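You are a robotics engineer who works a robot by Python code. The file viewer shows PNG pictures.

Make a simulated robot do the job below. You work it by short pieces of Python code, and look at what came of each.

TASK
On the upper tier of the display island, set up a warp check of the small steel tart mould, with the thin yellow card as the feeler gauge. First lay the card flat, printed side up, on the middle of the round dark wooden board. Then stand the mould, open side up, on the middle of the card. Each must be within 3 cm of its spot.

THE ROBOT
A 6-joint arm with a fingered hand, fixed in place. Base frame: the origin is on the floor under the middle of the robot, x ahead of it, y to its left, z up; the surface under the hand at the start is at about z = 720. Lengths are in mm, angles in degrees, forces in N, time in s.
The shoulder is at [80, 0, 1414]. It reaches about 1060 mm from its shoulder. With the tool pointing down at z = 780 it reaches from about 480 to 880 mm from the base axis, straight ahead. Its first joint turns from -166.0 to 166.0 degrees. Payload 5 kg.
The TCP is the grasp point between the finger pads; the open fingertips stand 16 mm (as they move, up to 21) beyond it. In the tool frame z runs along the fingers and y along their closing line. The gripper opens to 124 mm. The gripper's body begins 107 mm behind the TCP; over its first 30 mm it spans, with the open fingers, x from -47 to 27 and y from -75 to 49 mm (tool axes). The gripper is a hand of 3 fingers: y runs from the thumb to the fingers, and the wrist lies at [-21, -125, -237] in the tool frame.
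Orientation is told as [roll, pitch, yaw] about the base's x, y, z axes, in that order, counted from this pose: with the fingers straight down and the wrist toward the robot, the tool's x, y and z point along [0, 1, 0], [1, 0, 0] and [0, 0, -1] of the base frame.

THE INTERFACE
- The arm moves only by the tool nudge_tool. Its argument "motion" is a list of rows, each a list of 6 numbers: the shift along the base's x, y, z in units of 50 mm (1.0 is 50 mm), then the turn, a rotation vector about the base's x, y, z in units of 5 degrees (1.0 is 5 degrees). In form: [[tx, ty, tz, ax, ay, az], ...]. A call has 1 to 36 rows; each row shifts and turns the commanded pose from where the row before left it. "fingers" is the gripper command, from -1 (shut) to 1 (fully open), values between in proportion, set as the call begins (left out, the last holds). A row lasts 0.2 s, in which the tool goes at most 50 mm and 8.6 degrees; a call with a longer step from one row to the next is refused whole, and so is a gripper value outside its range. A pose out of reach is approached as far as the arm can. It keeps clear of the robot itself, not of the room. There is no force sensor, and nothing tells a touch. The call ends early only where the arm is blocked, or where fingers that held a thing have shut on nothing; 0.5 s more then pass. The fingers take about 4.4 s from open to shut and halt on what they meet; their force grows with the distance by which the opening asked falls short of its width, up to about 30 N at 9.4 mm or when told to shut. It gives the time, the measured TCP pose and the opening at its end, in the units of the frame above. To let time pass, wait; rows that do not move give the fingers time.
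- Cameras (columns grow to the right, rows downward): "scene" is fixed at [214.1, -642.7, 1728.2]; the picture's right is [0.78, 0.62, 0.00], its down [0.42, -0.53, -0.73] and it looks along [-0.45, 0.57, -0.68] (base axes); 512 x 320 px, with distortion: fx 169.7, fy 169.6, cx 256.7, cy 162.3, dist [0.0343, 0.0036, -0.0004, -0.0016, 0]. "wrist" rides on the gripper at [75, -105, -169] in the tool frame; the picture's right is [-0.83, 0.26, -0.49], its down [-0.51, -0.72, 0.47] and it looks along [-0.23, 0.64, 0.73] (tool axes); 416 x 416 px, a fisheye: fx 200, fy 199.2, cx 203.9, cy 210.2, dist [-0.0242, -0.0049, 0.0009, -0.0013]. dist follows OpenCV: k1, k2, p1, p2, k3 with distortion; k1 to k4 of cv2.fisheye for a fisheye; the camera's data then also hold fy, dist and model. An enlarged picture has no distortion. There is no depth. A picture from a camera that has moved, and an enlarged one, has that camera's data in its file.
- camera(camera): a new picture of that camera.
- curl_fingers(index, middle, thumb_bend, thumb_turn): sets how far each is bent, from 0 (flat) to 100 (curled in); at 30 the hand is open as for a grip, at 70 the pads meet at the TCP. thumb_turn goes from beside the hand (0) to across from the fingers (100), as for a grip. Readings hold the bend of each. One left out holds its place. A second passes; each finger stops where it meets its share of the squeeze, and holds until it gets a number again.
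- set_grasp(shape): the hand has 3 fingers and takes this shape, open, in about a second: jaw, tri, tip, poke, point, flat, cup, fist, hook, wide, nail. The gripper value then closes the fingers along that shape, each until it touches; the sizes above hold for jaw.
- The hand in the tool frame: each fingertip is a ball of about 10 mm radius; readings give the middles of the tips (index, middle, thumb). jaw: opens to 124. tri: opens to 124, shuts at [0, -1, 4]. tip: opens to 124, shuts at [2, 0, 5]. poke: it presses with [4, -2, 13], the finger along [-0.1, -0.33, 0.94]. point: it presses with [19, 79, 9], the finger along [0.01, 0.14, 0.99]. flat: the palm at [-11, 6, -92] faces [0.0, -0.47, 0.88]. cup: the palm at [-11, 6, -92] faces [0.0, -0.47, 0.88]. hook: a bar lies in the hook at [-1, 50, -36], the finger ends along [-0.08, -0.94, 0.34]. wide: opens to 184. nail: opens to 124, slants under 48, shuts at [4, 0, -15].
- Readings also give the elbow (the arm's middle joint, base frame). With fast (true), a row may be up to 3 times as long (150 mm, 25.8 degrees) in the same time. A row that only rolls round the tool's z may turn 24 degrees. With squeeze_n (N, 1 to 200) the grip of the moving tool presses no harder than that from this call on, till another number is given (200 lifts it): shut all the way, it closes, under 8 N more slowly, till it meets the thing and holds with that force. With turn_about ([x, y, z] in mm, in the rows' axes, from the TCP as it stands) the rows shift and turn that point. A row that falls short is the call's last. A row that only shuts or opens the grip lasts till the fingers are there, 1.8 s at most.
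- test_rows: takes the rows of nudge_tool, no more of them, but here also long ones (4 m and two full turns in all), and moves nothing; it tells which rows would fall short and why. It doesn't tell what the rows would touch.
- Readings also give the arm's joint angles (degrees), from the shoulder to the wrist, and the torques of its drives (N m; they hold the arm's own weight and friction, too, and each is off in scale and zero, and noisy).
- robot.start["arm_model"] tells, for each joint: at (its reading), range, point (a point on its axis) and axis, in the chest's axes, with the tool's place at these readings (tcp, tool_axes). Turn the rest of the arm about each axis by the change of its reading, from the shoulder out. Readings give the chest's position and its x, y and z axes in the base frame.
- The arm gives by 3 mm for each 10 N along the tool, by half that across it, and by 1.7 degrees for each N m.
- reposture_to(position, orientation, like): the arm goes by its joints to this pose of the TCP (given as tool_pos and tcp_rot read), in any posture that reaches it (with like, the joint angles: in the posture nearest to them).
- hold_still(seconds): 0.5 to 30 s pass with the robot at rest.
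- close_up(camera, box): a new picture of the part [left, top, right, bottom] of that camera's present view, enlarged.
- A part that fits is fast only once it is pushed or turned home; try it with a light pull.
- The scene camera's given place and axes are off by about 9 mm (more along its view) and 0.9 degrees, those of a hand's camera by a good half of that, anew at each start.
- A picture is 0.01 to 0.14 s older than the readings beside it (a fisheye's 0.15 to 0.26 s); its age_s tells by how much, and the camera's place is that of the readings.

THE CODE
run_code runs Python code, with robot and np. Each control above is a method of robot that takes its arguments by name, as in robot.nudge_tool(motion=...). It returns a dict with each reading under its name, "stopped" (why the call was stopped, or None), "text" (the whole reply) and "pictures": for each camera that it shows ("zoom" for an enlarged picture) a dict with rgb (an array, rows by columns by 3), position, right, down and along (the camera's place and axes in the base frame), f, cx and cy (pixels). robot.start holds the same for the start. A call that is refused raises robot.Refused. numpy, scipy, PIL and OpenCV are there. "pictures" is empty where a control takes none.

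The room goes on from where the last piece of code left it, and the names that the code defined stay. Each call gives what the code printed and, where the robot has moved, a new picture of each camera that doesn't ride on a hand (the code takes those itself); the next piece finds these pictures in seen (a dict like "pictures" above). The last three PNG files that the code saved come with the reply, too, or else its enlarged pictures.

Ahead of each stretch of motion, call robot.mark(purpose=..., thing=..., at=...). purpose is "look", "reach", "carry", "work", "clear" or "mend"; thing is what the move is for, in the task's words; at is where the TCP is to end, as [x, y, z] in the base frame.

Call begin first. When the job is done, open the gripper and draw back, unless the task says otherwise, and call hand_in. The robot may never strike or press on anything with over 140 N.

Request:
begin()

```text
The code runs in /workdir/runs/start0.
t: 0.0
tool_pos: [657.6, 401.9, 1132.9]
tcp_rot: [0.0, 0.0, 0.0]
opening: 123.9
shape: jaw
bend: [30.0, 30.0, 30.0, 97.0]
fingertips: [[9.1, 70.6, 4.5], [-15.5, 72.1, 5.2], [0.4, -71.4, 1.8]]
joint angles: [-40.1, 42.1, 0.0, 94.1, -23.7, -104.9, 27.5]
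joint torques: [-0.62, 28.14, -0.44, 7.45, -0.53, 1.44, -0.01]
elbow: [312.2, 199.4, 1133.6]
chest position: [-0.7, 0.0, 1413.7]
chest axes: [[1.0, 0.0, 0.0], [0.0, 1.0, 0.0], [0.0, 0.0, 1.0]]
at 0 s; pictures: scene
```

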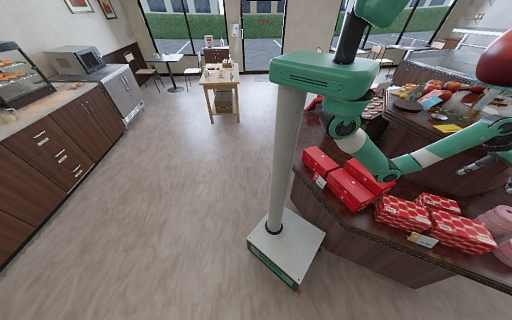

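```python
from PIL import Image
import json
print({k:v for k,v in robot.start.items() if k not in('pictures',)})
def save(p,name,scale=1):
    im=Image.fromarray(p['rgb'])
    if scale!=1: im=im.resize((int(im.width*scale),int(im.height*scale)),Image.LANCZOS)
    im.save(name)
def info(p): return {k:(v if k!='rgb' else v.shape) for k,v in p.items()}
r=robot.close_up(camera='scene',box=[352,50,512,170]); z0=r['pictures']['zoom']; print(info(z0)); save(z0,'z0.png')
r=robot.camera(camera='wrist'); w0=r['pictures']['wrist']; print(info(w0)); save(w0,'w0.png',2)
```

```text
{'stopped': None, 'text': 't: 0.0\ntool_pos: [657.6, 401.9, 1132.9]\ntcp_rot: [0.0, 0.0, 0.0]\nopening: 123.9\nshape: jaw\nbend: [30.0, 30.0, 30.0, 97.0]\nfingertips: [[9.1, 70.6, 4.5], [-15.5, 72.1, 5.2], [0.4, -71.4, 1.8]]\njoint angles: [-40.1, 42.1, 0.0, 94.1, -23.7, -104.9, 27.5]\njoint torques: [-0.62, 28.14, -0.44, 7.45, -0.53, 1.44, -0.01]\nelbow: [312.2, 199.4, 1133.6]\nchest position: [-0.7, 0.0, 1413.7]\nchest axes: [[1.0, 0.0, 0.0], [0.0, 1.0, 0.0], [0.0, 0.0, 1.0]]', 't': 0.0, 'tool_pos': [657.6, 401.9, 1132.9], 'tcp_rot': [0.0, 0.0, 0.0], 'opening': 123.9, 'shape': 'jaw', 'bend': [30.0, 30.0, 30.0, 97.0], 'fingertips': [[9.1, 70.6, 4.5], [-15.5, 72.1, 5.2], [0.4, -71.4, 1.8]], 'joint angles': [-40.1, 42.1, 0.0, 94.1, -23.7, -104.9, 27.5], 'joint torques': [-0.62, 28.14, -0.44, 7.45, -0.53, 1.44, -0.01], 'elbow': [312.2, 199.4, 1133.6], 'chest position': [-0.7, 0.0, 1413.7], 'chest axes': [[1.0, 0.0, 0.0], [0.0, 1.0, 0.0], [0.0, 0.0, 1.0]], 'arm_model': {'at': [-40.13, 42.06, 0.0, 94.07, -23.66, -104.89, 27.53], 'range': [[-164.0, 164.0], [-66.0, 124.0], [0.0, 0.0], [2.0, 147.0], [-164.0, 164.0], [-115.0, 55.0], [-172.0, 172.0]], 'point': [[80.0, -0.1, 106.9], [80.0, -0.1, 0.2], [143.7, 53.7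, -92.2], [315.0, 198.1, -281.4], [399.3, 269.1, -223.9], [531.9, 380.8, -43.5], [574.0, 380.8, -99.4]], 'axis': [[0.0, 0.0, -1.0], [0.6445, -0.7646, 0.0], [0.0, 0.0, 0.0], [0.6445, -0.7646, 0.0], [0.5299, 0.4466, 0.721], [0.3691, -0.8868, 0.2781], [0.6018, 0.0, -0.7987]], 'slides': [False, False, False, False, False, False, False], 'tcp': [656.7, 402.2, -281.0], 'tool_axes': [[0.0, 1.0, 0.0], [1.0, 0.0, -0.0001], [-0.0001, 0.0, -1.0]]}}
{'position': array([ 214.1, -642.7, 1728.2]), 'right': array([0.7835, 0.6214, 0.    ]), 'down': array([ 0.424 , -0.5345, -0.7311]), 'along': array([-0.4543,  0.5728, -0.6823]), 'f': 463.6, 'cx': -174.9, 'cy': 299.1, 'age_s': 0.03, 'rgb': (320, 512, 3)}
{'position': array([ 550.6,  476.6, 1299.9]), 'right': array([ 0.2631, -0.8297,  0.4925]), 'down': array([-0.7199, -0.5086, -0.4723]), 'along': array([ 0.6423, -0.2302, -0.7311]), 'f': 200.0, 'cx': 203.9, 'cy': 210.2, 'fy': 199.2, 'dist': array([-0.0242, -0.0049,  0.0009, -0.0013]), 'model': 'fisheye', 'age_s': 0.235, 'rgb': (416, 416, 3)}
at 0 s; pictures: z0.png, w0.png
```

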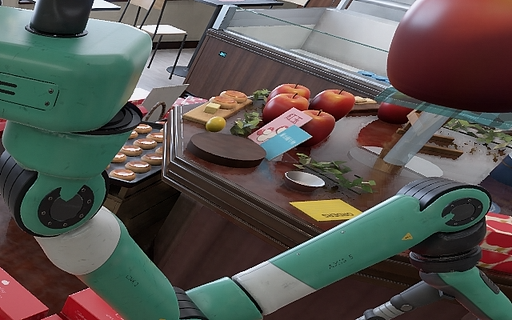

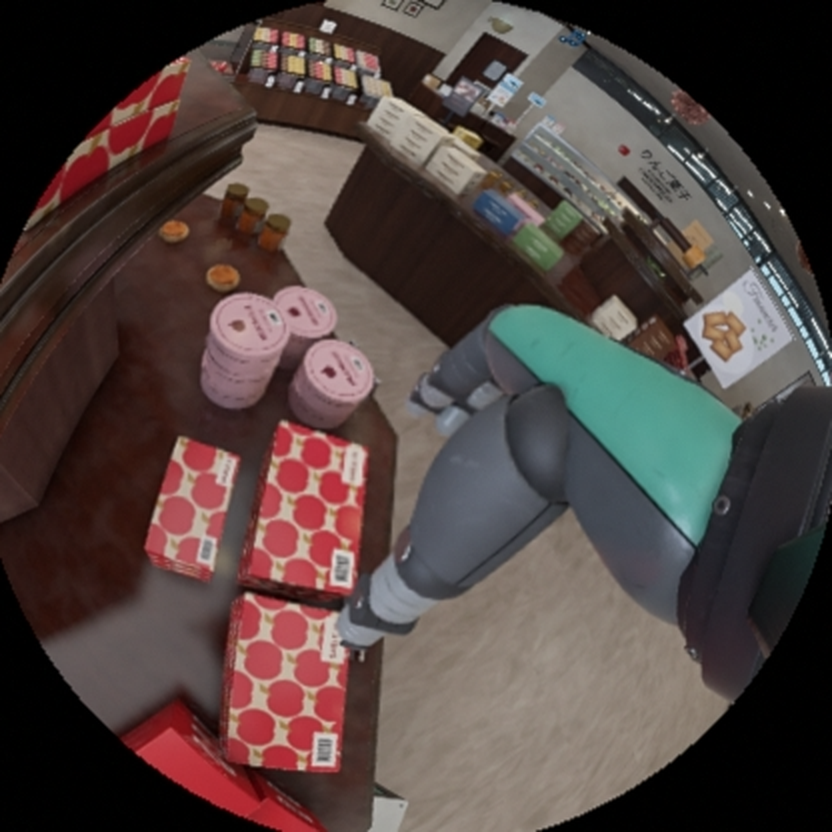

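```python
r=robot.close_up(camera='scene',box=[385,80,480,140]); z1=r['pictures']['zoom']; print(info(z1)); save(z1,'z1.png',2.5)
r=robot.close_up(camera='scene',box=[420,105,476,140]); z2=r['pictures']['zoom']; print(info(z2)); save(z2,'z2.png',2.5)
r=robot.camera(camera='scene'); s0=r['pictures']['scene']; print(info(s0)); save(s0,'s0.png',3)
```

```text
{'position': array([ 214.1, -642.7, 1728.2]), 'right': array([0.7835, 0.6214, 0.    ]), 'down': array([ 0.424 , -0.5345, -0.7311]), 'along': array([-0.4543,  0.5728, -0.6823]), 'f': 918.0, 'cx': -654.3, 'cy': 433.3, 'age_s': 0.03, 'rgb': (320, 512, 3)}
{'position': array([ 214.1, -642.7, 1728.2]), 'right': array([0.7835, 0.6214, 0.    ]), 'down': array([ 0.424 , -0.5345, -0.7311]), 'along': array([-0.4543,  0.5728, -0.6823]), 'f': 1581.8, 'cx': -1450.3, 'cy': 516.1, 'age_s': 0.03, 'rgb': (320, 512, 3)}
{'position': array([ 214.1, -642.7, 1728.2]), 'right': array([0.7835, 0.6214, 0.    ]), 'down': array([ 0.424 , -0.5345, -0.7311]), 'along': array([-0.4543,  0.5728, -0.6823]), 'f': 169.7, 'cx': 256.7, 'cy': 162.3, 'fy': 169.6, 'dist': array([ 0.0343,  0.0036, -0.0004, -0.0016,  0.    ]), 'model': 'radial', 'age_s': 0.03, 'rgb': (320, 512, 3)}
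at 0 s; pictures: z1.png, z2.png, s0.png
```

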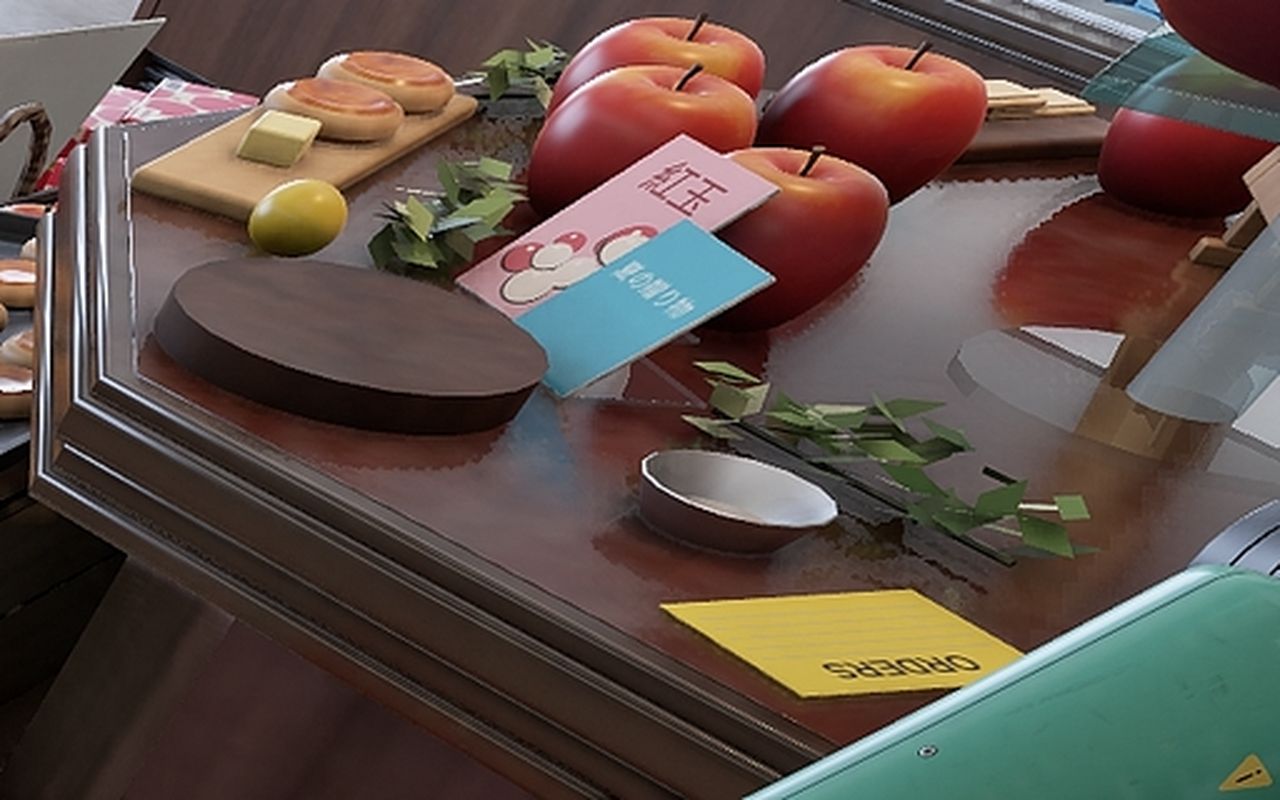

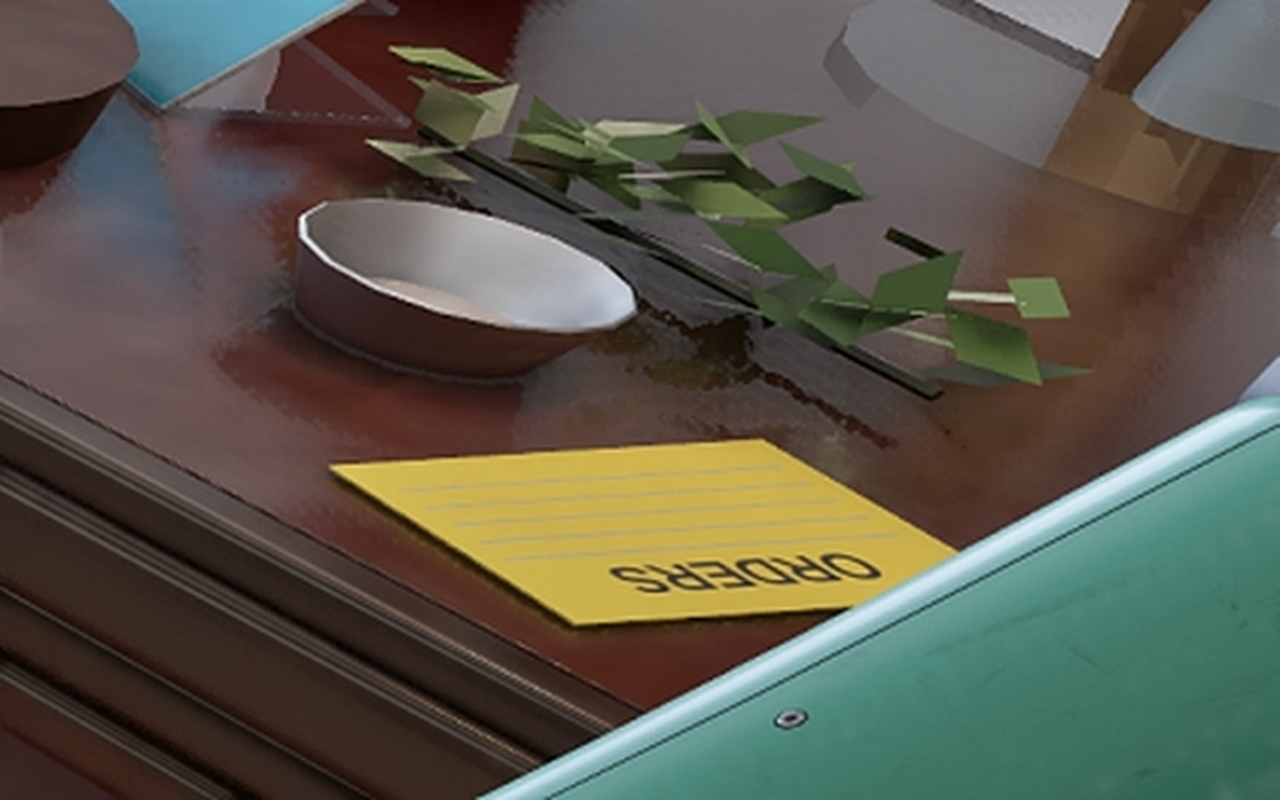

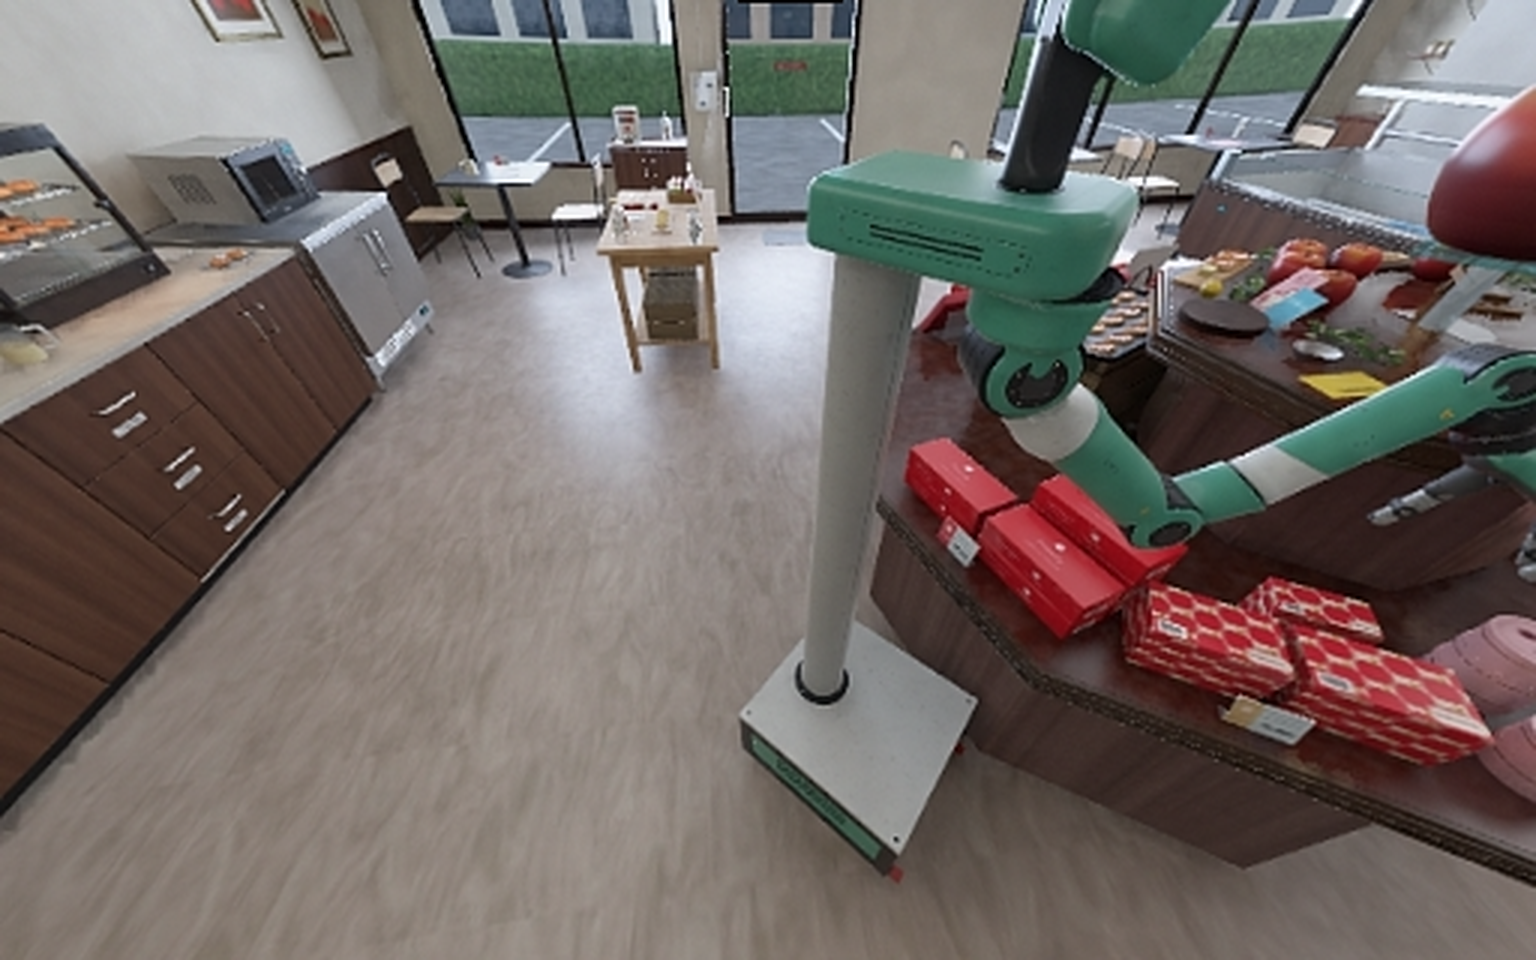

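```python
import cv2
def ray(p,u,v):
    fx=p['f']; fy=p.get('fy',fx)
    K=np.array([[fx,0,p['cx']],[0,fy,p['cy']],[0,0,1.]])
    pt=np.array([[[u,v]]],float)
    if p.get('model')=='fisheye':
        x=(u-p['cx'])/fx; y=(v-p['cy'])/fy; td=np.hypot(x,y); k=p['dist']; t=td
        for _ in range(30):
            f=t*(1+k[0]*t**2+k[1]*t**4+k[2]*t**6+k[3]*t**8)-td
            df=1+3*k[0]*t**2+5*k[1]*t**4+7*k[2]*t**6+9*k[3]*t**8
            t-=f/df
        c=np.array([np.sin(t)*x/max(td,1e-9),np.sin(t)*y/max(td,1e-9),np.cos(t)])
    elif 'dist' in p:
        x,y=cv2.undistortPoints(pt,K,np.array(p['dist']))[0,0]; c=np.array([x,y,1])
    else:
        c=np.array([(u-p['cx'])/fx,(v-p['cy'])/fy,1])
    d=c[0]*np.array(p['right'])+c[1]*np.array(p['down'])+c[2]*np.array(p['along'])
    return d/np.linalg.norm(d)
def proj(p,X):
    d=np.array(X,float)-p['position']
    c=np.array([d@p['right'],d@p['down'],d@p['along']])
    fx=p['f']; fy=p.get('fy',fx)
    if p.get('model')=='fisheye':
        r=np.hypot(c[0],c[1]); t=np.arctan2(r,c[2]); k=p['dist']
        td=t*(1+k[0]*t**2+k[1]*t**4+k[2]*t**6+k[3]*t**8)
        return np.array([p['cx']+fx*td*c[0]/r,p['cy']+fy*td*c[1]/r])
    x,y=c[0]/c[2],c[1]/c[2]
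    if 'dist' in p:
        k1,k2,p1,p2,k3=p['dist']; r2=x*x+y*y; g=1+k1*r2+k2*r2**2+k3*r2**3
        x,y=x*g+2*p1*x*y+p2*(r2+2*x*x), y*g+p1*(r2+2*y*y)+2*p2*x*y
    return np.array([p['cx']+fx*x,p['cy']+fy*y])
def onz(p,u,v,z):
    d=ray(p,u,v); return p['position']+d*(z-p['position'][2])/d[2]
def S(uv,s): return ((uv[0]+.5)/s-.5,(uv[1]+.5)/s-.5)
r=robot.close_up(camera='wrist',box=[0,10,160,170]); wz=r['pictures']['zoom']; print(info(wz)); save(wz,'wz.png',2.5)
r=robot.close_up(camera='scene',box=[416,110,512,170]); z3=r['pictures']['zoom']; print(info(z3)); save(z3,'z3.png',2.5)
r=robot.close_up(camera='scene',box=[400,20,512,130]); z4=r['pictures']['zoom']; print(info(z4)); save(z4,'z4.png',2.5)
for z in (1050,1100,1150,1200):
    print(z,[onz(z2,*S(c,2.5),z).round() for c in [(330,466),(762,439),(575,624)]], onz(z1,*S((360,325),2.5),z+20).round())
```

```text
{'position': array([ 550.6,  476.6, 1299.9]), 'right': array([ 0.2631, -0.8297,  0.4925]), 'down': array([-0.7199, -0.5086, -0.4723]), 'along': array([ 0.6423, -0.2302, -0.7311]), 'f': 214.9, 'cx': 460.6, 'cy': 460.6, 'age_s': 0.235, 'rgb': (416, 416, 3)}
{'position': array([ 214.1, -642.7, 1728.2]), 'right': array([0.7835, 0.6214, 0.    ]), 'down': array([ 0.424 , -0.5345, -0.7311]), 'along': array([-0.4543,  0.5728, -0.6823]), 'f': 932.9, 'cx': -822.0, 'cy': 278.5, 'age_s': 0.03, 'rgb': (320, 512, 3)}
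{'position': array([ 214.1, -642.7, 1728.2]), 'right': array([0.7835, 0.6214, 0.    ]), 'down': array([ 0.424 , -0.5345, -0.7311]), 'along': array([-0.4543,  0.5728, -0.6823]), 'f': 512.8, 'cx': -247.8, 'cy': 410.1, 'age_s': 0.03, 'rgb': (320, 512, 3)}
1050 [array([ 522., 1029., 1050.]), array([ 632., 1137., 1050.]), array([ 586.,  962., 1050.])] [ 343. 1284. 1070.]
1100 [array([ 500.,  906., 1100.]), array([ 601., 1006., 1100.]), array([ 558.,  844., 1100.])] [ 334. 1138. 1120.]
1150 [array([ 477.,  782., 1150.]), array([ 571.,  875., 1150.]), array([ 531.,  726., 1150.])] [ 324.  992. 1170.]
1200 [array([ 454.,  659., 1200.]), array([ 540.,  744., 1200.]), array([ 504.,  607., 1200.])] [ 314.  845. 1220.]
at 0 s; pictures: wz.png, z3.png, z4.png
```

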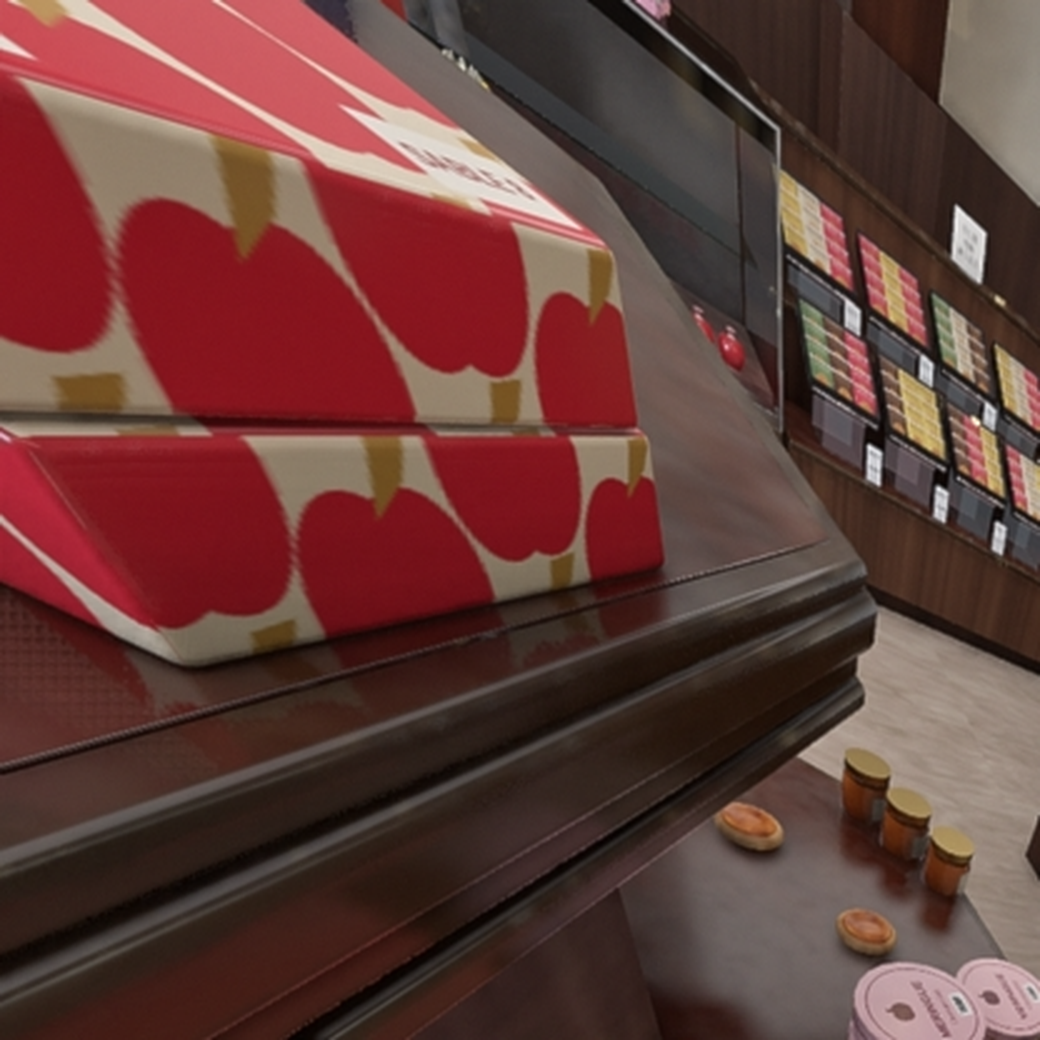

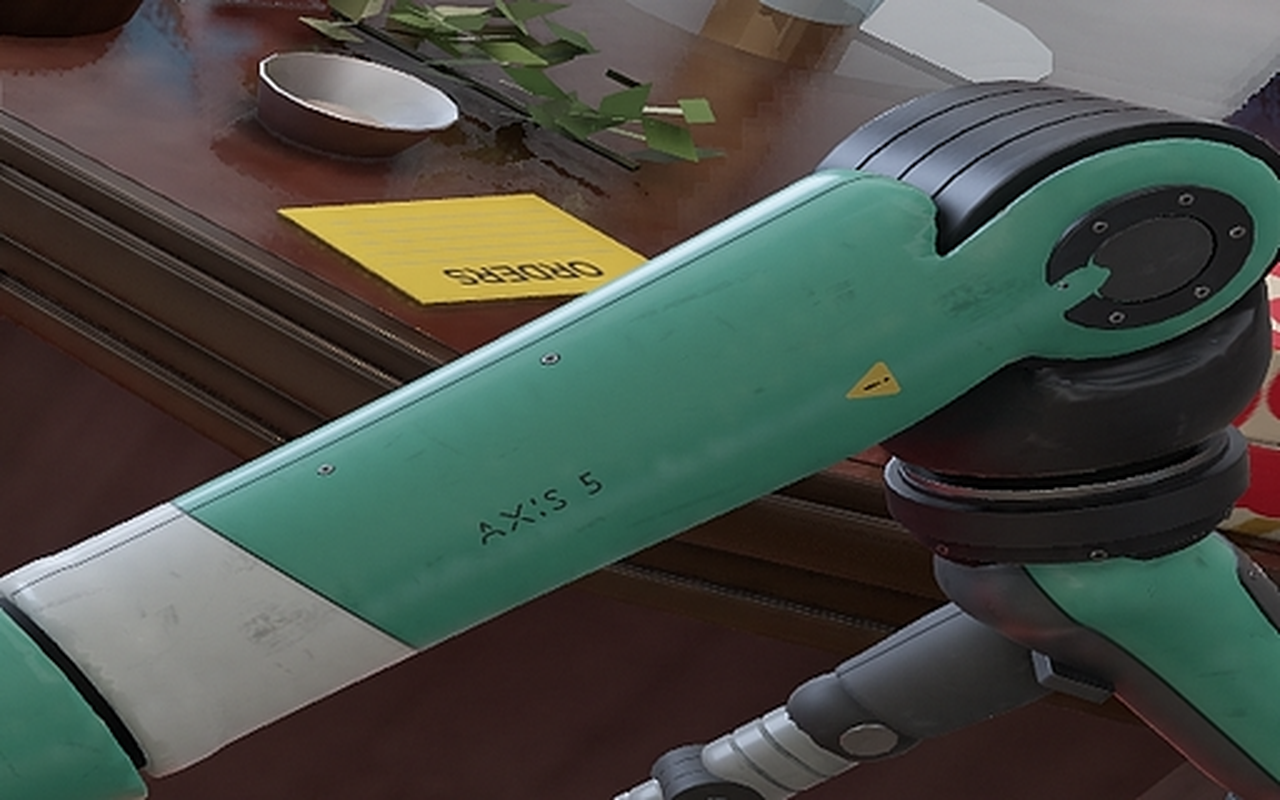

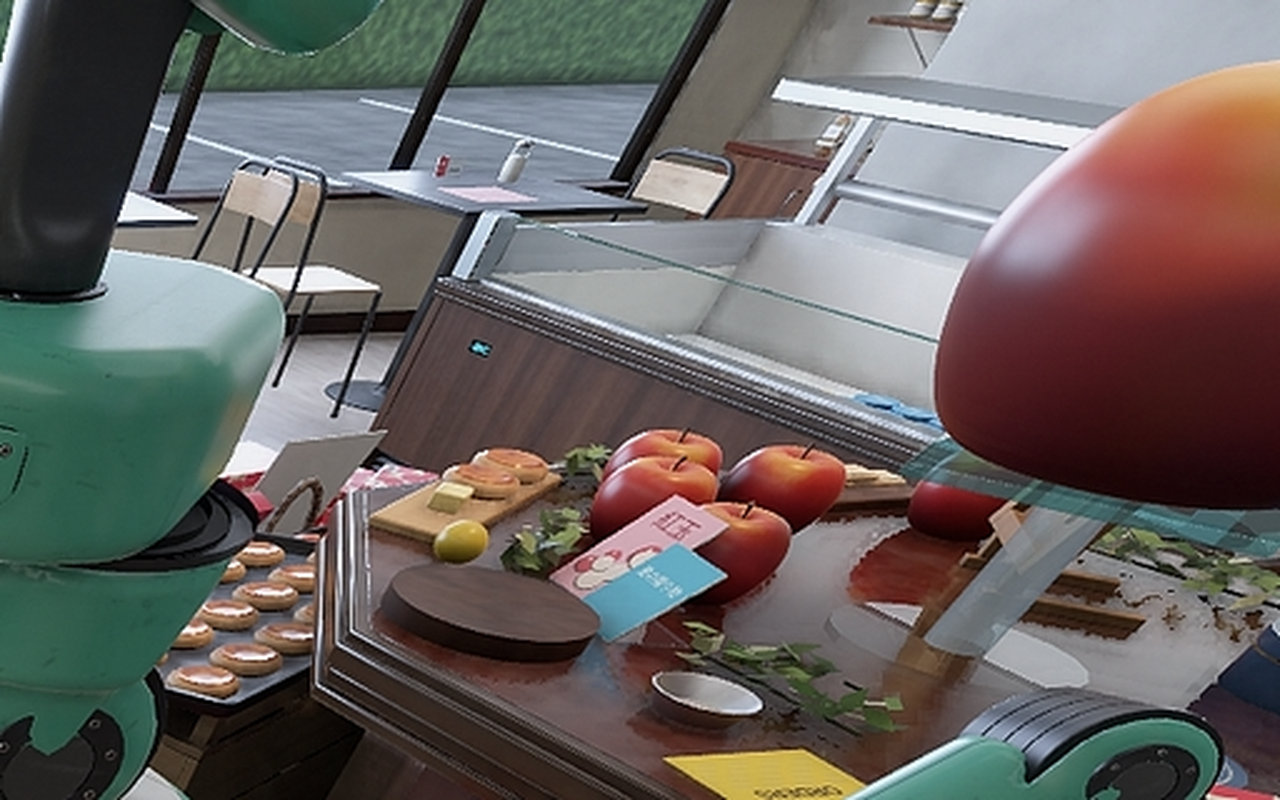

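```python
for z in (1150,1170,1180,1190,1200,1210,1220):
    a=[onz(wz,*S(c,2.5),z).round() for c in [(0,770),(828,541)]]
    b=[onz(z1,*S(c,2.5),z).round() for c in [(137,375),(830,748)]]
    print(z,a,b)
```

```text
1150 [array([ 612.,  674., 1150.]), array([ 948.,  736., 1150.])] [array([ 239.,  900., 1150.]), array([ 541.,  683., 1150.])]
1170 [array([ 603.,  648., 1170.]), array([ 895.,  701., 1170.])] [array([ 238.,  846., 1170.]), array([ 530.,  637., 1170.])]
1180 [array([ 599.,  634., 1180.]), array([ 869.,  684., 1180.])] [array([ 238.,  820., 1180.]), array([ 524.,  614., 1180.])]
1190 [array([ 595.,  621., 1190.]), array([ 842.,  667., 1190.])] [array([ 237.,  793., 1190.]), array([ 518.,  591., 1190.])]
1200 [array([ 591.,  608., 1200.]), array([ 816.,  649., 1200.])] [array([ 237.,  766., 1200.]), array([ 513.,  568., 1200.])]
1210 [array([ 587.,  595., 1210.]), array([ 789.,  632., 1210.])] [array([ 236.,  740., 1210.]), array([ 507.,  545., 1210.])]
1220 [array([ 583.,  582., 1220.]), array([ 763.,  615., 1220.])] [array([ 236.,  713., 1220.]), array([ 501.,  522., 1220.])]
at 0 s; pictures: none, as the robot has not moved
```

```python
r=robot.close_up(camera='wrist',box=[0,90,90,180]); wz2=r['pictures']['zoom']; print(info(wz2)); save(wz2,'wz.png',2.5)
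r=robot.close_up(camera='scene',box=[464,130,512,160]); z5=r['pictures']['zoom']; print(info(z5)); save(z5,'z3.png',2.5)
```

```text
{'position': array([ 550.6,  476.6, 1299.9]), 'right': array([ 0.2631, -0.8297,  0.4925]), 'down': array([-0.7199, -0.5086, -0.4723]), 'along': array([ 0.6423, -0.2302, -0.7311]), 'f': 211.1, 'cx': 452.6, 'cy': 452.6, 'age_s': 0.235, 'rgb': (416, 416, 3)}
{'position': array([ 214.1, -642.7, 1728.2]), 'right': array([0.7835, 0.6214, 0.    ]), 'down': array([ 0.424 , -0.5345, -0.7311]), 'along': array([-0.4543,  0.5728, -0.6823]), 'f': 1899.0, 'cx': -2179.3, 'cy': 342.8, 'age_s': 0.03, 'rgb': (320, 512, 3)}
at 0 s; pictures: wz.png, z3.png
```

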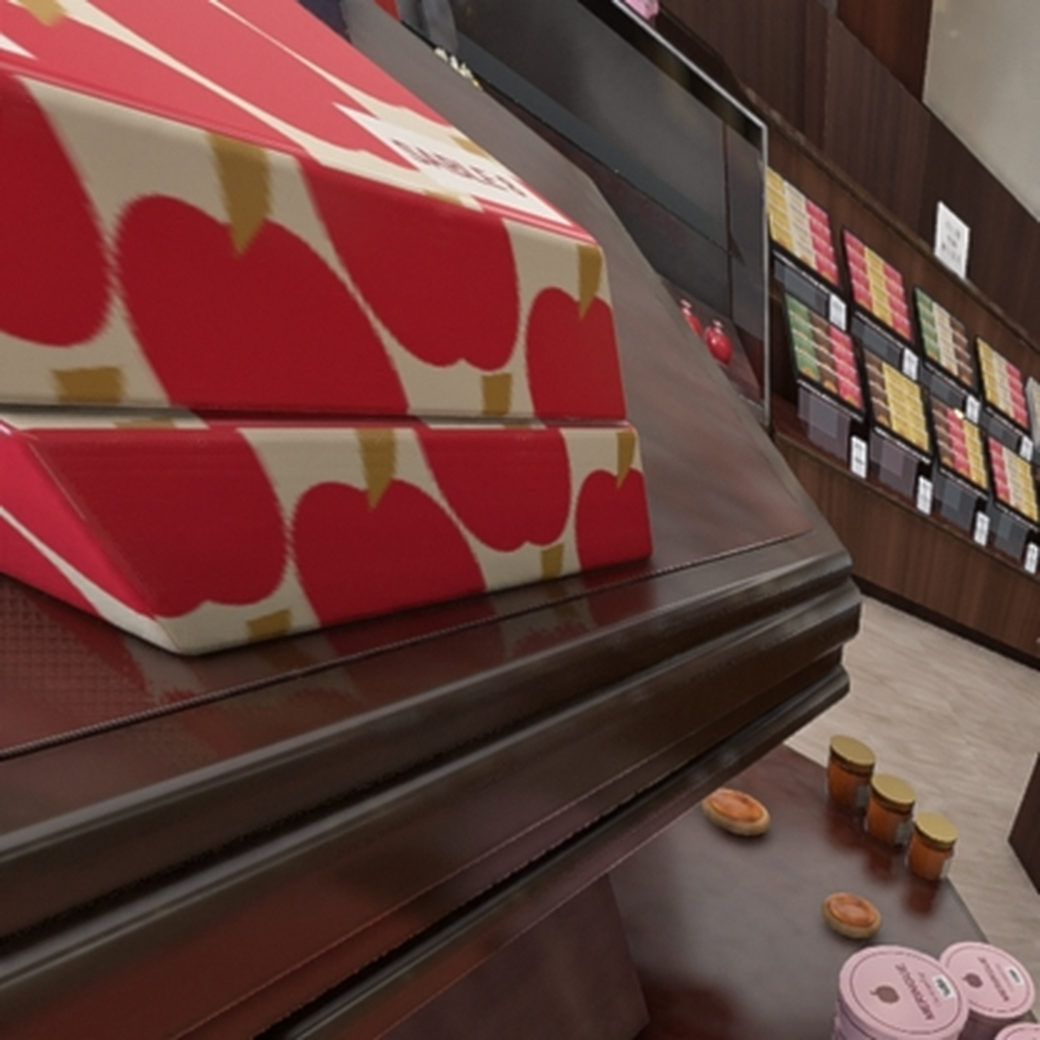

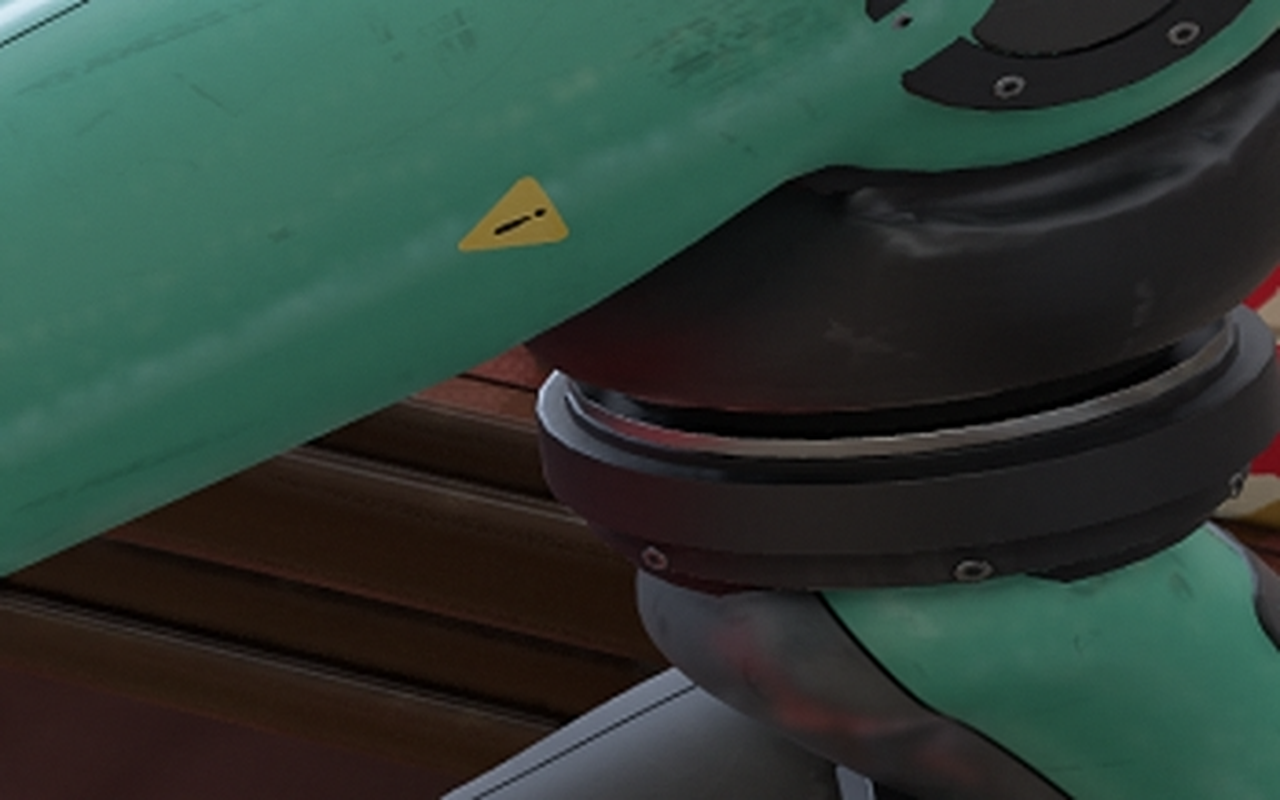

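```python
for z in (1150,1160,1170,1180,1190,1200,1210,1220):
    a=[onz(wz,*S(c,2.5),z) for c in [(0,770),(828,541)]]
    b=[onz(z5,*S(c,2.5),z) for c in [(460,374),(535,392)]]
    d=(a[1]-a[0]); d/=np.linalg.norm(d); n=np.array([-d[1],d[0],0])
    print(z,[x.round() for x in b],[((x-a[0])@n).round(1) for x in b])
# check scene camera with the robot fingertips
print(proj(z3,[657.6-71.4,401.9+0.4,1132.9-1.8])*2.5, proj(s0,[657.6-71.4,401.9+0.4,1132.9-1.8])*3+1)
r=robot.close_up(camera='scene',box=[448,150,512,200]); z6=r['pictures']['zoom']; print(info(z6)); save(z6,'z3.png',2.5)
for t in robot.start['fingertips']:
    print(proj(z6,np.array([657.6+t[1],401.9+t[0],1132.9-t[2]]))*2.5+.75)
```

```text
1150 [array([ 668.,  690., 1150.]), array([ 679.,  691., 1150.])] [np.float64(5.1), np.float64(4.4)]
1160 [array([ 660.,  667., 1160.]), array([ 671.,  668., 1160.])] [np.float64(-3.9), np.float64(-4.6)]
1170 [array([ 653.,  643., 1170.]), array([ 663.,  645., 1170.])] [np.float64(-13.0), np.float64(-13.7)]
1180 [array([ 645.,  620., 1180.]), array([ 655.,  622., 1180.])] [np.float64(-22.0), np.float64(-22.7)]
1190 [array([ 637.,  597., 1190.]), array([ 647.,  599., 1190.])] [np.float64(-31.0), np.float64(-31.7)]
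1200 [array([ 629.,  574., 1200.]), array([ 639.,  576., 1200.])] [np.float64(-40.0), np.float64(-40.7)]
1210 [array([ 621.,  551., 1210.]), array([ 631.,  553., 1210.])] [np.float64(-49.1), np.float64(-49.7)]
1220 [array([ 613.,  528., 1220.]), array([ 623.,  529., 1220.])] [np.float64(-58.1), np.float64(-58.7)]
[566.98249254 795.89476117] [1368.48397019  510.37092061]
{'position': array([ 214.1, -642.7, 1728.2]), 'right': array([0.7835, 0.6214, 0.    ]), 'down': array([ 0.424 , -0.5345, -0.7311]), 'along': array([-0.4543,  0.5728, -0.6823]), 'f': 1133.2, 'cx': -1150.5, 'cy': 78.1, 'age_s': 0.03, 'rgb': (320, 512, 3)}
[969.3462957  535.15965915]
[988.93443874 594.44450221]
[309.44003703 317.03917178]
at 0 s; pictures: z3.png
```

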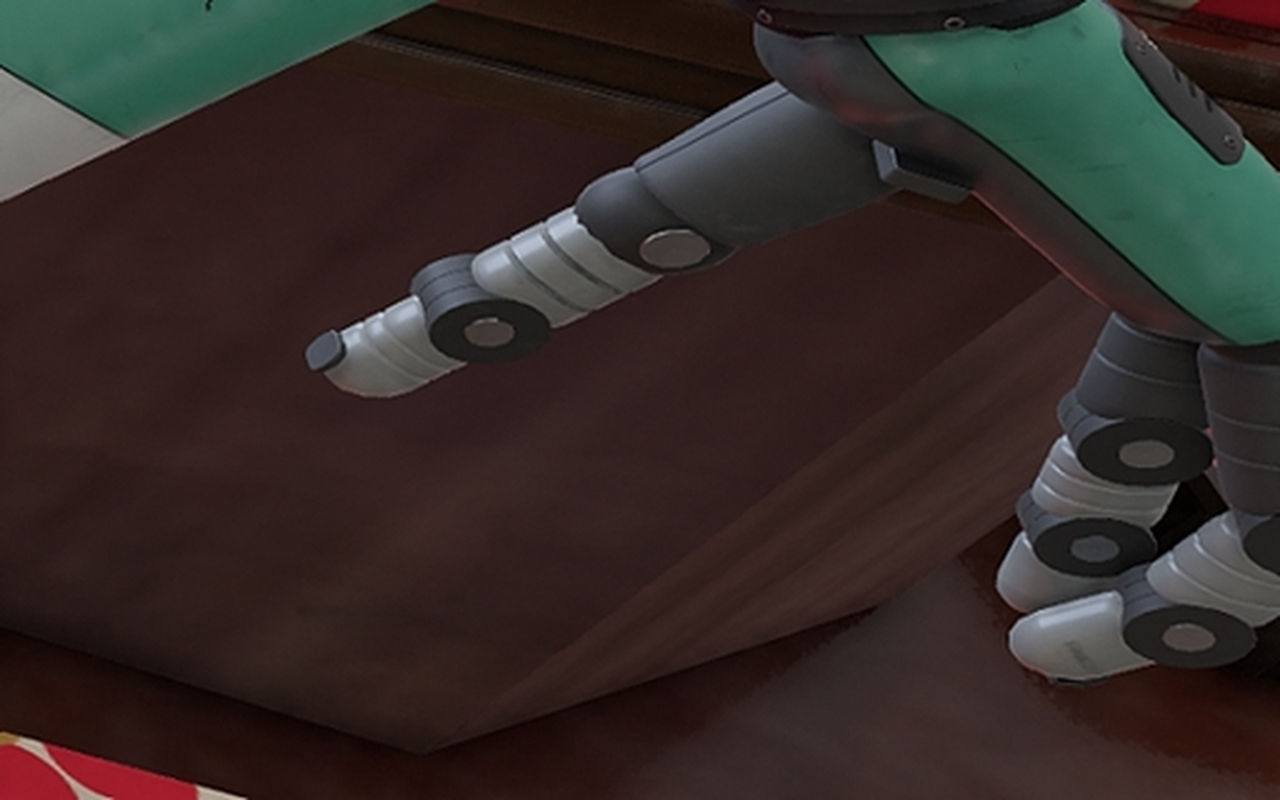

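```python
from scipy.spatial.transform import Rotation as Rot
from scipy.optimize import least_squares
def corr(p,x):
    q=dict(p); R=Rot.from_rotvec(np.radians(x[:3])).as_matrix()
    for k in('right','down','along'): q[k]=R@p[k]
    q['position']=p['position']+x[3:6]; return q
tips=[np.array([657.6+t[1],401.9+t[0],1132.9-t[2]]) for t in robot.start['fingertips']]
obs=[(1035,578),(1052,642),(370,362)]
def res(x):
    q=corr(z6,x); r=[]
    for X,o in zip(tips,obs): r+=list((proj(q,X)-S(o,2.5))/2.5)
    return np.r_[r,x[:3]/0.55,x[3:]/6]
xs=least_squares(res,np.zeros(6)).x; print(xs,res(xs))
for z in (1150,1160,1170,1180,1190,1200):
    a=[onz(wz,*S(c,2.5),z) for c in [(0,770),(828,541)]]
    b=[onz(corr(z5,xs),*S(c,2.5),z) for c in [(460,374),(535,392)]]
    d=(a[1]-a[0]); d/=np.linalg.norm(d); n=np.array([-d[1],d[0],0])
    print(z,[x.round() for x in b],[((x-a[0])@n).round(1) for x in b])
for z in (1170,1180,1190,1200):
    print(z,'card',[onz(corr(z2,xs),*S(c,2.5),z).round() for c in [(330,466),(762,439),(575,624)]],'board', onz(corr(z1,xs),*S((360,325),2.5),z+20).round(),'mould',onz(corr(z2,xs),*S((467,265),2.5),z+20).round(),'seam',[onz(corr(z1,xs),*S(c,2.5),z).round() for c in [(137,375),(830,748)]])
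```

```text
[ 0.17764618  0.15547123  0.46909023 -4.56783836 -0.92161389  1.95578898] [ 0.08665553  0.60590455  0.60796122 -0.00244884 -0.97015443 -0.79663927
  0.32299306  0.28267496  0.85289132 -0.76130639 -0.15360231  0.32596483]
1150 [array([ 655.,  705., 1150.]), array([ 666.,  707., 1150.])] [np.float64(23.1), np.float64(22.4)]
1160 [array([ 647.,  682., 1160.]), array([ 658.,  684., 1160.])] [np.float64(13.8), np.float64(13.2)]
1170 [array([ 640.,  659., 1170.]), array([ 650.,  660., 1170.])] [np.float64(4.6), np.float64(3.9)]
1180 [array([ 632.,  636., 1180.]), array([ 643.,  637., 1180.])] [np.float64(-4.7), np.float64(-5.3)]
1190 [array([ 624.,  612., 1190.]), array([ 635.,  614., 1190.])] [np.float64(-14.0), np.float64(-14.6)]
1200 [array([ 617.,  589., 1200.]), array([ 627.,  590., 1200.])] [np.float64(-23.2), np.float64(-23.8)]
1170 card [array([ 453.,  750., 1170.]), array([ 543.,  841., 1170.]), array([ 506.,  694., 1170.])] board [ 302.  954. 1190.] mould [ 468.  856. 1190.] seam [array([ 220.,  865., 1170.]), array([ 516.,  652., 1170.])]
1180 card [array([ 449.,  725., 1180.]), array([ 538.,  814., 1180.]), array([ 501.,  670., 1180.])] board [ 300.  924. 1200.] mould [ 463.  828. 1200.] seam [array([ 220.,  838., 1180.]), array([ 510.,  629., 1180.])]
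1190 card [array([ 444.,  700., 1190.]), array([ 532.,  788., 1190.]), array([ 495.,  646., 1190.])] board [ 299.  895. 1210.] mould [ 458.  801. 1210.] seam [array([ 220.,  811., 1190.]), array([ 505.,  606., 1190.])]
1200 card [array([ 440.,  675., 1200.]), array([ 526.,  761., 1200.]), array([ 490.,  623., 1200.])] board [ 297.  865. 1220.] mould [ 454.  773. 1220.] seam [array([ 219.,  784., 1200.]), array([ 499.,  582., 1200.])]
at 0 s; pictures: none, as the robot has not moved
```

```python
Z=1175
a=[onz(wz,*S(c,2.5),Z) for c in [(0,770),(828,541)]]
d=(a[1]-a[0]); d/=np.linalg.norm(d); nout=np.array([d[1],-d[0],0]); print(a,np.degrees(np.arctan2(d[1],d[0])))
m=Rot.from_euler('z',22.5,degrees=True).apply(d)
for c in [(828,541),(860,562),(866,572),(866,588),(876,603),(875,645),(858,657),(857,675),(865,690),(862,708)]:
    r_=ray(wz,*S(c,2.5)); t=((a[1]-wz['position'])@m)/(r_@m); X=wz['position']+t*r_
    print(c,((X-a[1])@nout).round(1),(X[2]-Z).round(1))
AM=robot.start['arm_model']; CH=np.array(robot.start['chest position'])
R0=np.array([[0,1,0],[1,0,0],[0,0,-1.]]).T
def fk(q,pts=False):
    T=np.eye(4); P=[]
    for i in range(7):
        ax=np.array(AM['axis'][i]); p=np.array(AM['point'][i])
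        P.append(T[:3,:3]@p+T[:3,3]+CH)
        if np.linalg.norm(ax)<.5: continue
        R=Rot.from_rotvec(ax/np.linalg.norm(ax)*np.radians(q[i]-AM['at'][i])).as_matrix()
        M=np.eye(4); M[:3,:3]=R; M[:3,3]=p-R@p; T=T@M
    pos=T[:3,:3]@np.array(AM['tcp'])+T[:3,3]+CH; R=T[:3,:3]@R0
    return (pos,R,P) if pts else (pos,R)
idx=[0,1,3,4,5,6]
def ik(pos,R,q0=None):
    q0=np.array(AM['at'] if q0 is None else q0,float)
    lo=np.array(AM['range'])[idx,0]; hi=np.array(AM['range'])[idx,1]
    def f(x):
        q=np.zeros(7); q[idx]=x; p,Rr=fk(q)
        return np.r_[p-pos,Rot.from_matrix(Rr@R.T).as_rotvec()*300]
    s=least_squares(f,np.clip(q0[idx],lo+.01,hi-.01),bounds=(lo,hi)); q=np.zeros(7); q[idx]=s.x
    return q,np.linalg.norm(s.fun)
def RT(yaw,tilt,roll=0):
    # tilt: fingers lean outward from straight down
    return (Rot.from_euler('z',yaw,degrees=True)*Rot.from_euler('y',-tilt,degrees=True)*Rot.from_euler('x',roll,degrees=True)).as_matrix()@R0
for name,pos,R in [('hover',[450,620,1320],RT(45,10)),('drag',[480,715,1190],RT(45,35)),('pinch',[445,675,1175],RT(46,80)),('pinch90',[445,675,1175],RT(46,90)),('lay',[250,870,1230],RT(60,65)),('mould',[450,810,1195],RT(62,22)),('mould on',[290,905,1220],RT(75,22)),('push',[290,910,1210],RT(70,30))]:
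    q,e=ik(np.array(pos),R); P=fk(q,True)[2]; print(name,q.round(),round(e,1),'elbow',P[3].round(),'wrist',P[5].round())
zc=corr(z1,xs)
print('post',onz(corr(z4,xs),*S((955,645),2.5),Z))
print('blue card base',onz(zc,*S((560,398),2.5),Z),'lemon',onz(zc,*S((297,217),2.5),Z+25))
for h in (20,25):
    P=np.array([onz(zc,*S(c,2.5),Z+h) for c in [(175,285),(215,260),(290,257),(400,272),(480,300),(535,340),(548,368),(520,390),(460,398),(380,393),(280,368),(200,325)]])
    s=least_squares(lambda x:np.hypot(P[:,0]-x[0],P[:,1]-x[1])-x[2],[300,930,80]); print('board',h,s.x.round(1),s.fun.round(1))
    P=np.array([onz(corr(z2,xs),*S(c,2.5),Z+h) for c in [(300,218),(328,200),(385,198),(460,208),(540,232),(603,262),(635,295),(635,315),(590,332),(520,330),(440,313),(365,285),(305,243)]])
    s=least_squares(lambda x:np.hypot(P[:,0]-x[0],P[:,1]-x[1])-x[2],[460,830,40]); print('mould',h,s.x.round(1),s.fun.round(1))
```

```text
[array([ 601.39431744,  641.07005956, 1175.        ]), array([ 881.95377141,  692.62588422, 1175.        ])] 10.412550621090743
(828, 541) 0.0 0.0
(860, 562) 12.4 -1.1
(866, 572) 15.0 -3.6
(866, 588) 15.6 -9.7
(876, 603) 20.1 -13.6
(875, 645) 21.4 -31.5
(858, 657) 14.6 -40.5
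(857, 675) 14.8 -49.2
(865, 690) 18.9 -54.7
(862, 708) 18.3 -64.5
hover [ -61.   56.    0.   99.  -12. -109.    7.] 0.0 elbow [ 256.  321. 1216.] wrist [ 349.  489. 1532.]
drag [-65.  37.   0.  94. -22. -61.  17.] 0.0 elbow [ 197.  254. 1105.] wrist [ 327.  531. 1313.]
pinch [ -67.   16.    0.   90. -122.  -22.  114.] 0.0 elbow [ 140.  142. 1026.] wrist [ 283.  476. 1093.]
pinch90 [ -66.   18.    0.   81. -150.  -33.  142.] 0.0 elbow [ 146.  151. 1031.] wrist [ 295.  489. 1050.]
lay [-85.  36.   0.  78. -67. -27.  59.] 0.0 elbow [ 104.  277. 1103.] wrist [ 135.  627. 1217.]
mould [-65.  53.   0.  70.  -3. -65.   2.] 0.0 elbow [ 232.  322. 1198.] wrist [ 373.  619. 1368.]
mould on [-76.  61.   0.  58.  -1. -60.   1.] 0.0 elbow [ 174.  371. 1250.] wrist [ 258.  702. 1393.]
push [-77.  56.   0.  63.  -9. -52.   8.] 0.0 elbow [ 158.  356. 1212.] wrist [ 233.  690. 1353.]
post [ 652.29076543 1159.93722932 1175.        ]
blue card base [ 398.00048548  960.77482269 1175.        ] lemon [ 253.51638967 1069.23853363 1200.        ]
board 20 [299.4 941.   87.2] [-2.9 -1.5 -0.5  5.1  2.9 -3.5 -3.  -2.   0.   3.7  3.7 -2.1]
mould 20 [465.2 843.2  38.4] [-1.   0.   0.   0.9  0.5  0.3 -1.  -0.8 -0.2  0.7  0.8  0.4 -0.6]
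board 25 [298.6 926.2  86.4] [-2.9 -1.5 -0.5  5.   2.9 -3.5 -3.  -2.   0.   3.7  3.7 -2. ]
mould 25 [462.8 829.3  38. ] [-1.   0.   0.   0.9  0.5  0.3 -1.  -0.8 -0.2  0.7  0.8  0.3 -0.6]
at 0 s; pictures: none, as the robot has not moved
```

```python
from scipy.interpolate import PchipInterpolator
from scipy.spatial.transform import Slerp
cur={'p':np.array(robot.start['tool_pos']),'R':R0.copy()}
def rows_from(poses):
    p,R=cur['p'],cur['R']; rows=[]
    for p2,R2 in poses:
        rows.append(list((p2-p)/50)+list(np.degrees(Rot.from_matrix(R2@R.T).as_rotvec())/5)); p,R=p2,R2
    return [[float(x) for x in r] for r in rows]
def plan(wps,v=30,w=5,nmin=2):
    P=[cur['p']]+[np.array(x[0],float) for x in wps]; Rs=[cur['R']]+[x[1] for x in wps]
    s=[0]
    for i in range(1,len(P)):
        s.append(s[-1]+max(np.linalg.norm(P[i]-P[i-1])/v,np.degrees(Rot.from_matrix(Rs[i]@Rs[i-1].T).magnitude())/w,1e-3))
    n=max(nmin,int(np.ceil(s[-1]))+2)
    wt=np.ones(n); wt[0]=wt[-1]=.35
    if n>4: wt[1]=wt[-2]=.75
    t=np.minimum(np.cumsum(wt)/wt.sum()*s[-1],s[-1])
    f=PchipInterpolator(s,np.array(P)); g=Slerp(s,Rot.from_matrix(np.array(Rs)))
    return [(f(x),g(x).as_matrix()) for x in t]
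last=None
def meas(r): return np.array(r['tool_pos']),Rot.from_euler('xyz',r['tcp_rot'],degrees=True).as_matrix()@R0
def run(poses,**kw):
    global last
    r=robot.nudge_tool(motion=rows_from(poses),**kw); last=r
    cur['p'],cur['R']=np.array(poses[-1][0]),poses[-1][1]
    p,R=meas(r)
    print('stopped',r['stopped'],'t',r['t'],'pos',p,'err',(p-cur['p']).round(1),'rot',r['tcp_rot'],'roterr',np.degrees(Rot.from_matrix(R@cur['R'].T).as_rotvec()).round(2),'open',r['opening'],'\n q',r['joint angles'],'tq',r['joint torques'],'\n tips',r['fingertips'],'bend',r['bend'])
    if r['stopped']: print(r['text'])
    return r
def go(wps,v=30,w=5,**kw): return run(plan(wps,v,w),**kw)
robot.mark(purpose='reach',thing='thin yellow card',at=[490,560,1290])
r=go([([490,560,1290],RT(35,8))],v=35)
print(list(r['pictures']))
w1=robot.camera(camera='wrist')['pictures']['wrist']; save(w1,'w1.png',2.5); print(info(w1))
```

```text
stopped None t 2.4 pos [ 488.9  559.4 1288.1] err [-1.1 -0.6 -1.9] rot [-0.3, -8.1, 35.2] roterr [-0.19 -0.25  0.16] open 123.9 
 q [-57.2, 51.7, 0.0, 103.7, -16.8, -111.7, 9.5] tq [0.05, 27.83, -0.38, 5.15, -0.09, 1.83, 0.08] 
 tips [[9.1, 70.6, 4.5], [-15.5, 72.1, 5.2], [0.4, -71.4, 1.8]] bend [30.0, 30.0, 30.0, 97.0]
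[]
{'position': array([ 341.7,  548. , 1439.9]), 'right': array([ 0.6306, -0.5689,  0.5279]), 'down': array([-0.2368, -0.7888, -0.5672]), 'along': array([ 0.7391,  0.2327, -0.6322]), 'f': 200.0, 'cx': 203.9, 'cy': 210.2, 'fy': 199.2, 'dist': array([-0.0242, -0.0049,  0.0009, -0.0013]), 'model': 'fisheye', 'age_s': 0.231, 'rgb': (416, 416, 3)}
at 2 s; pictures: scene, w1.png
```

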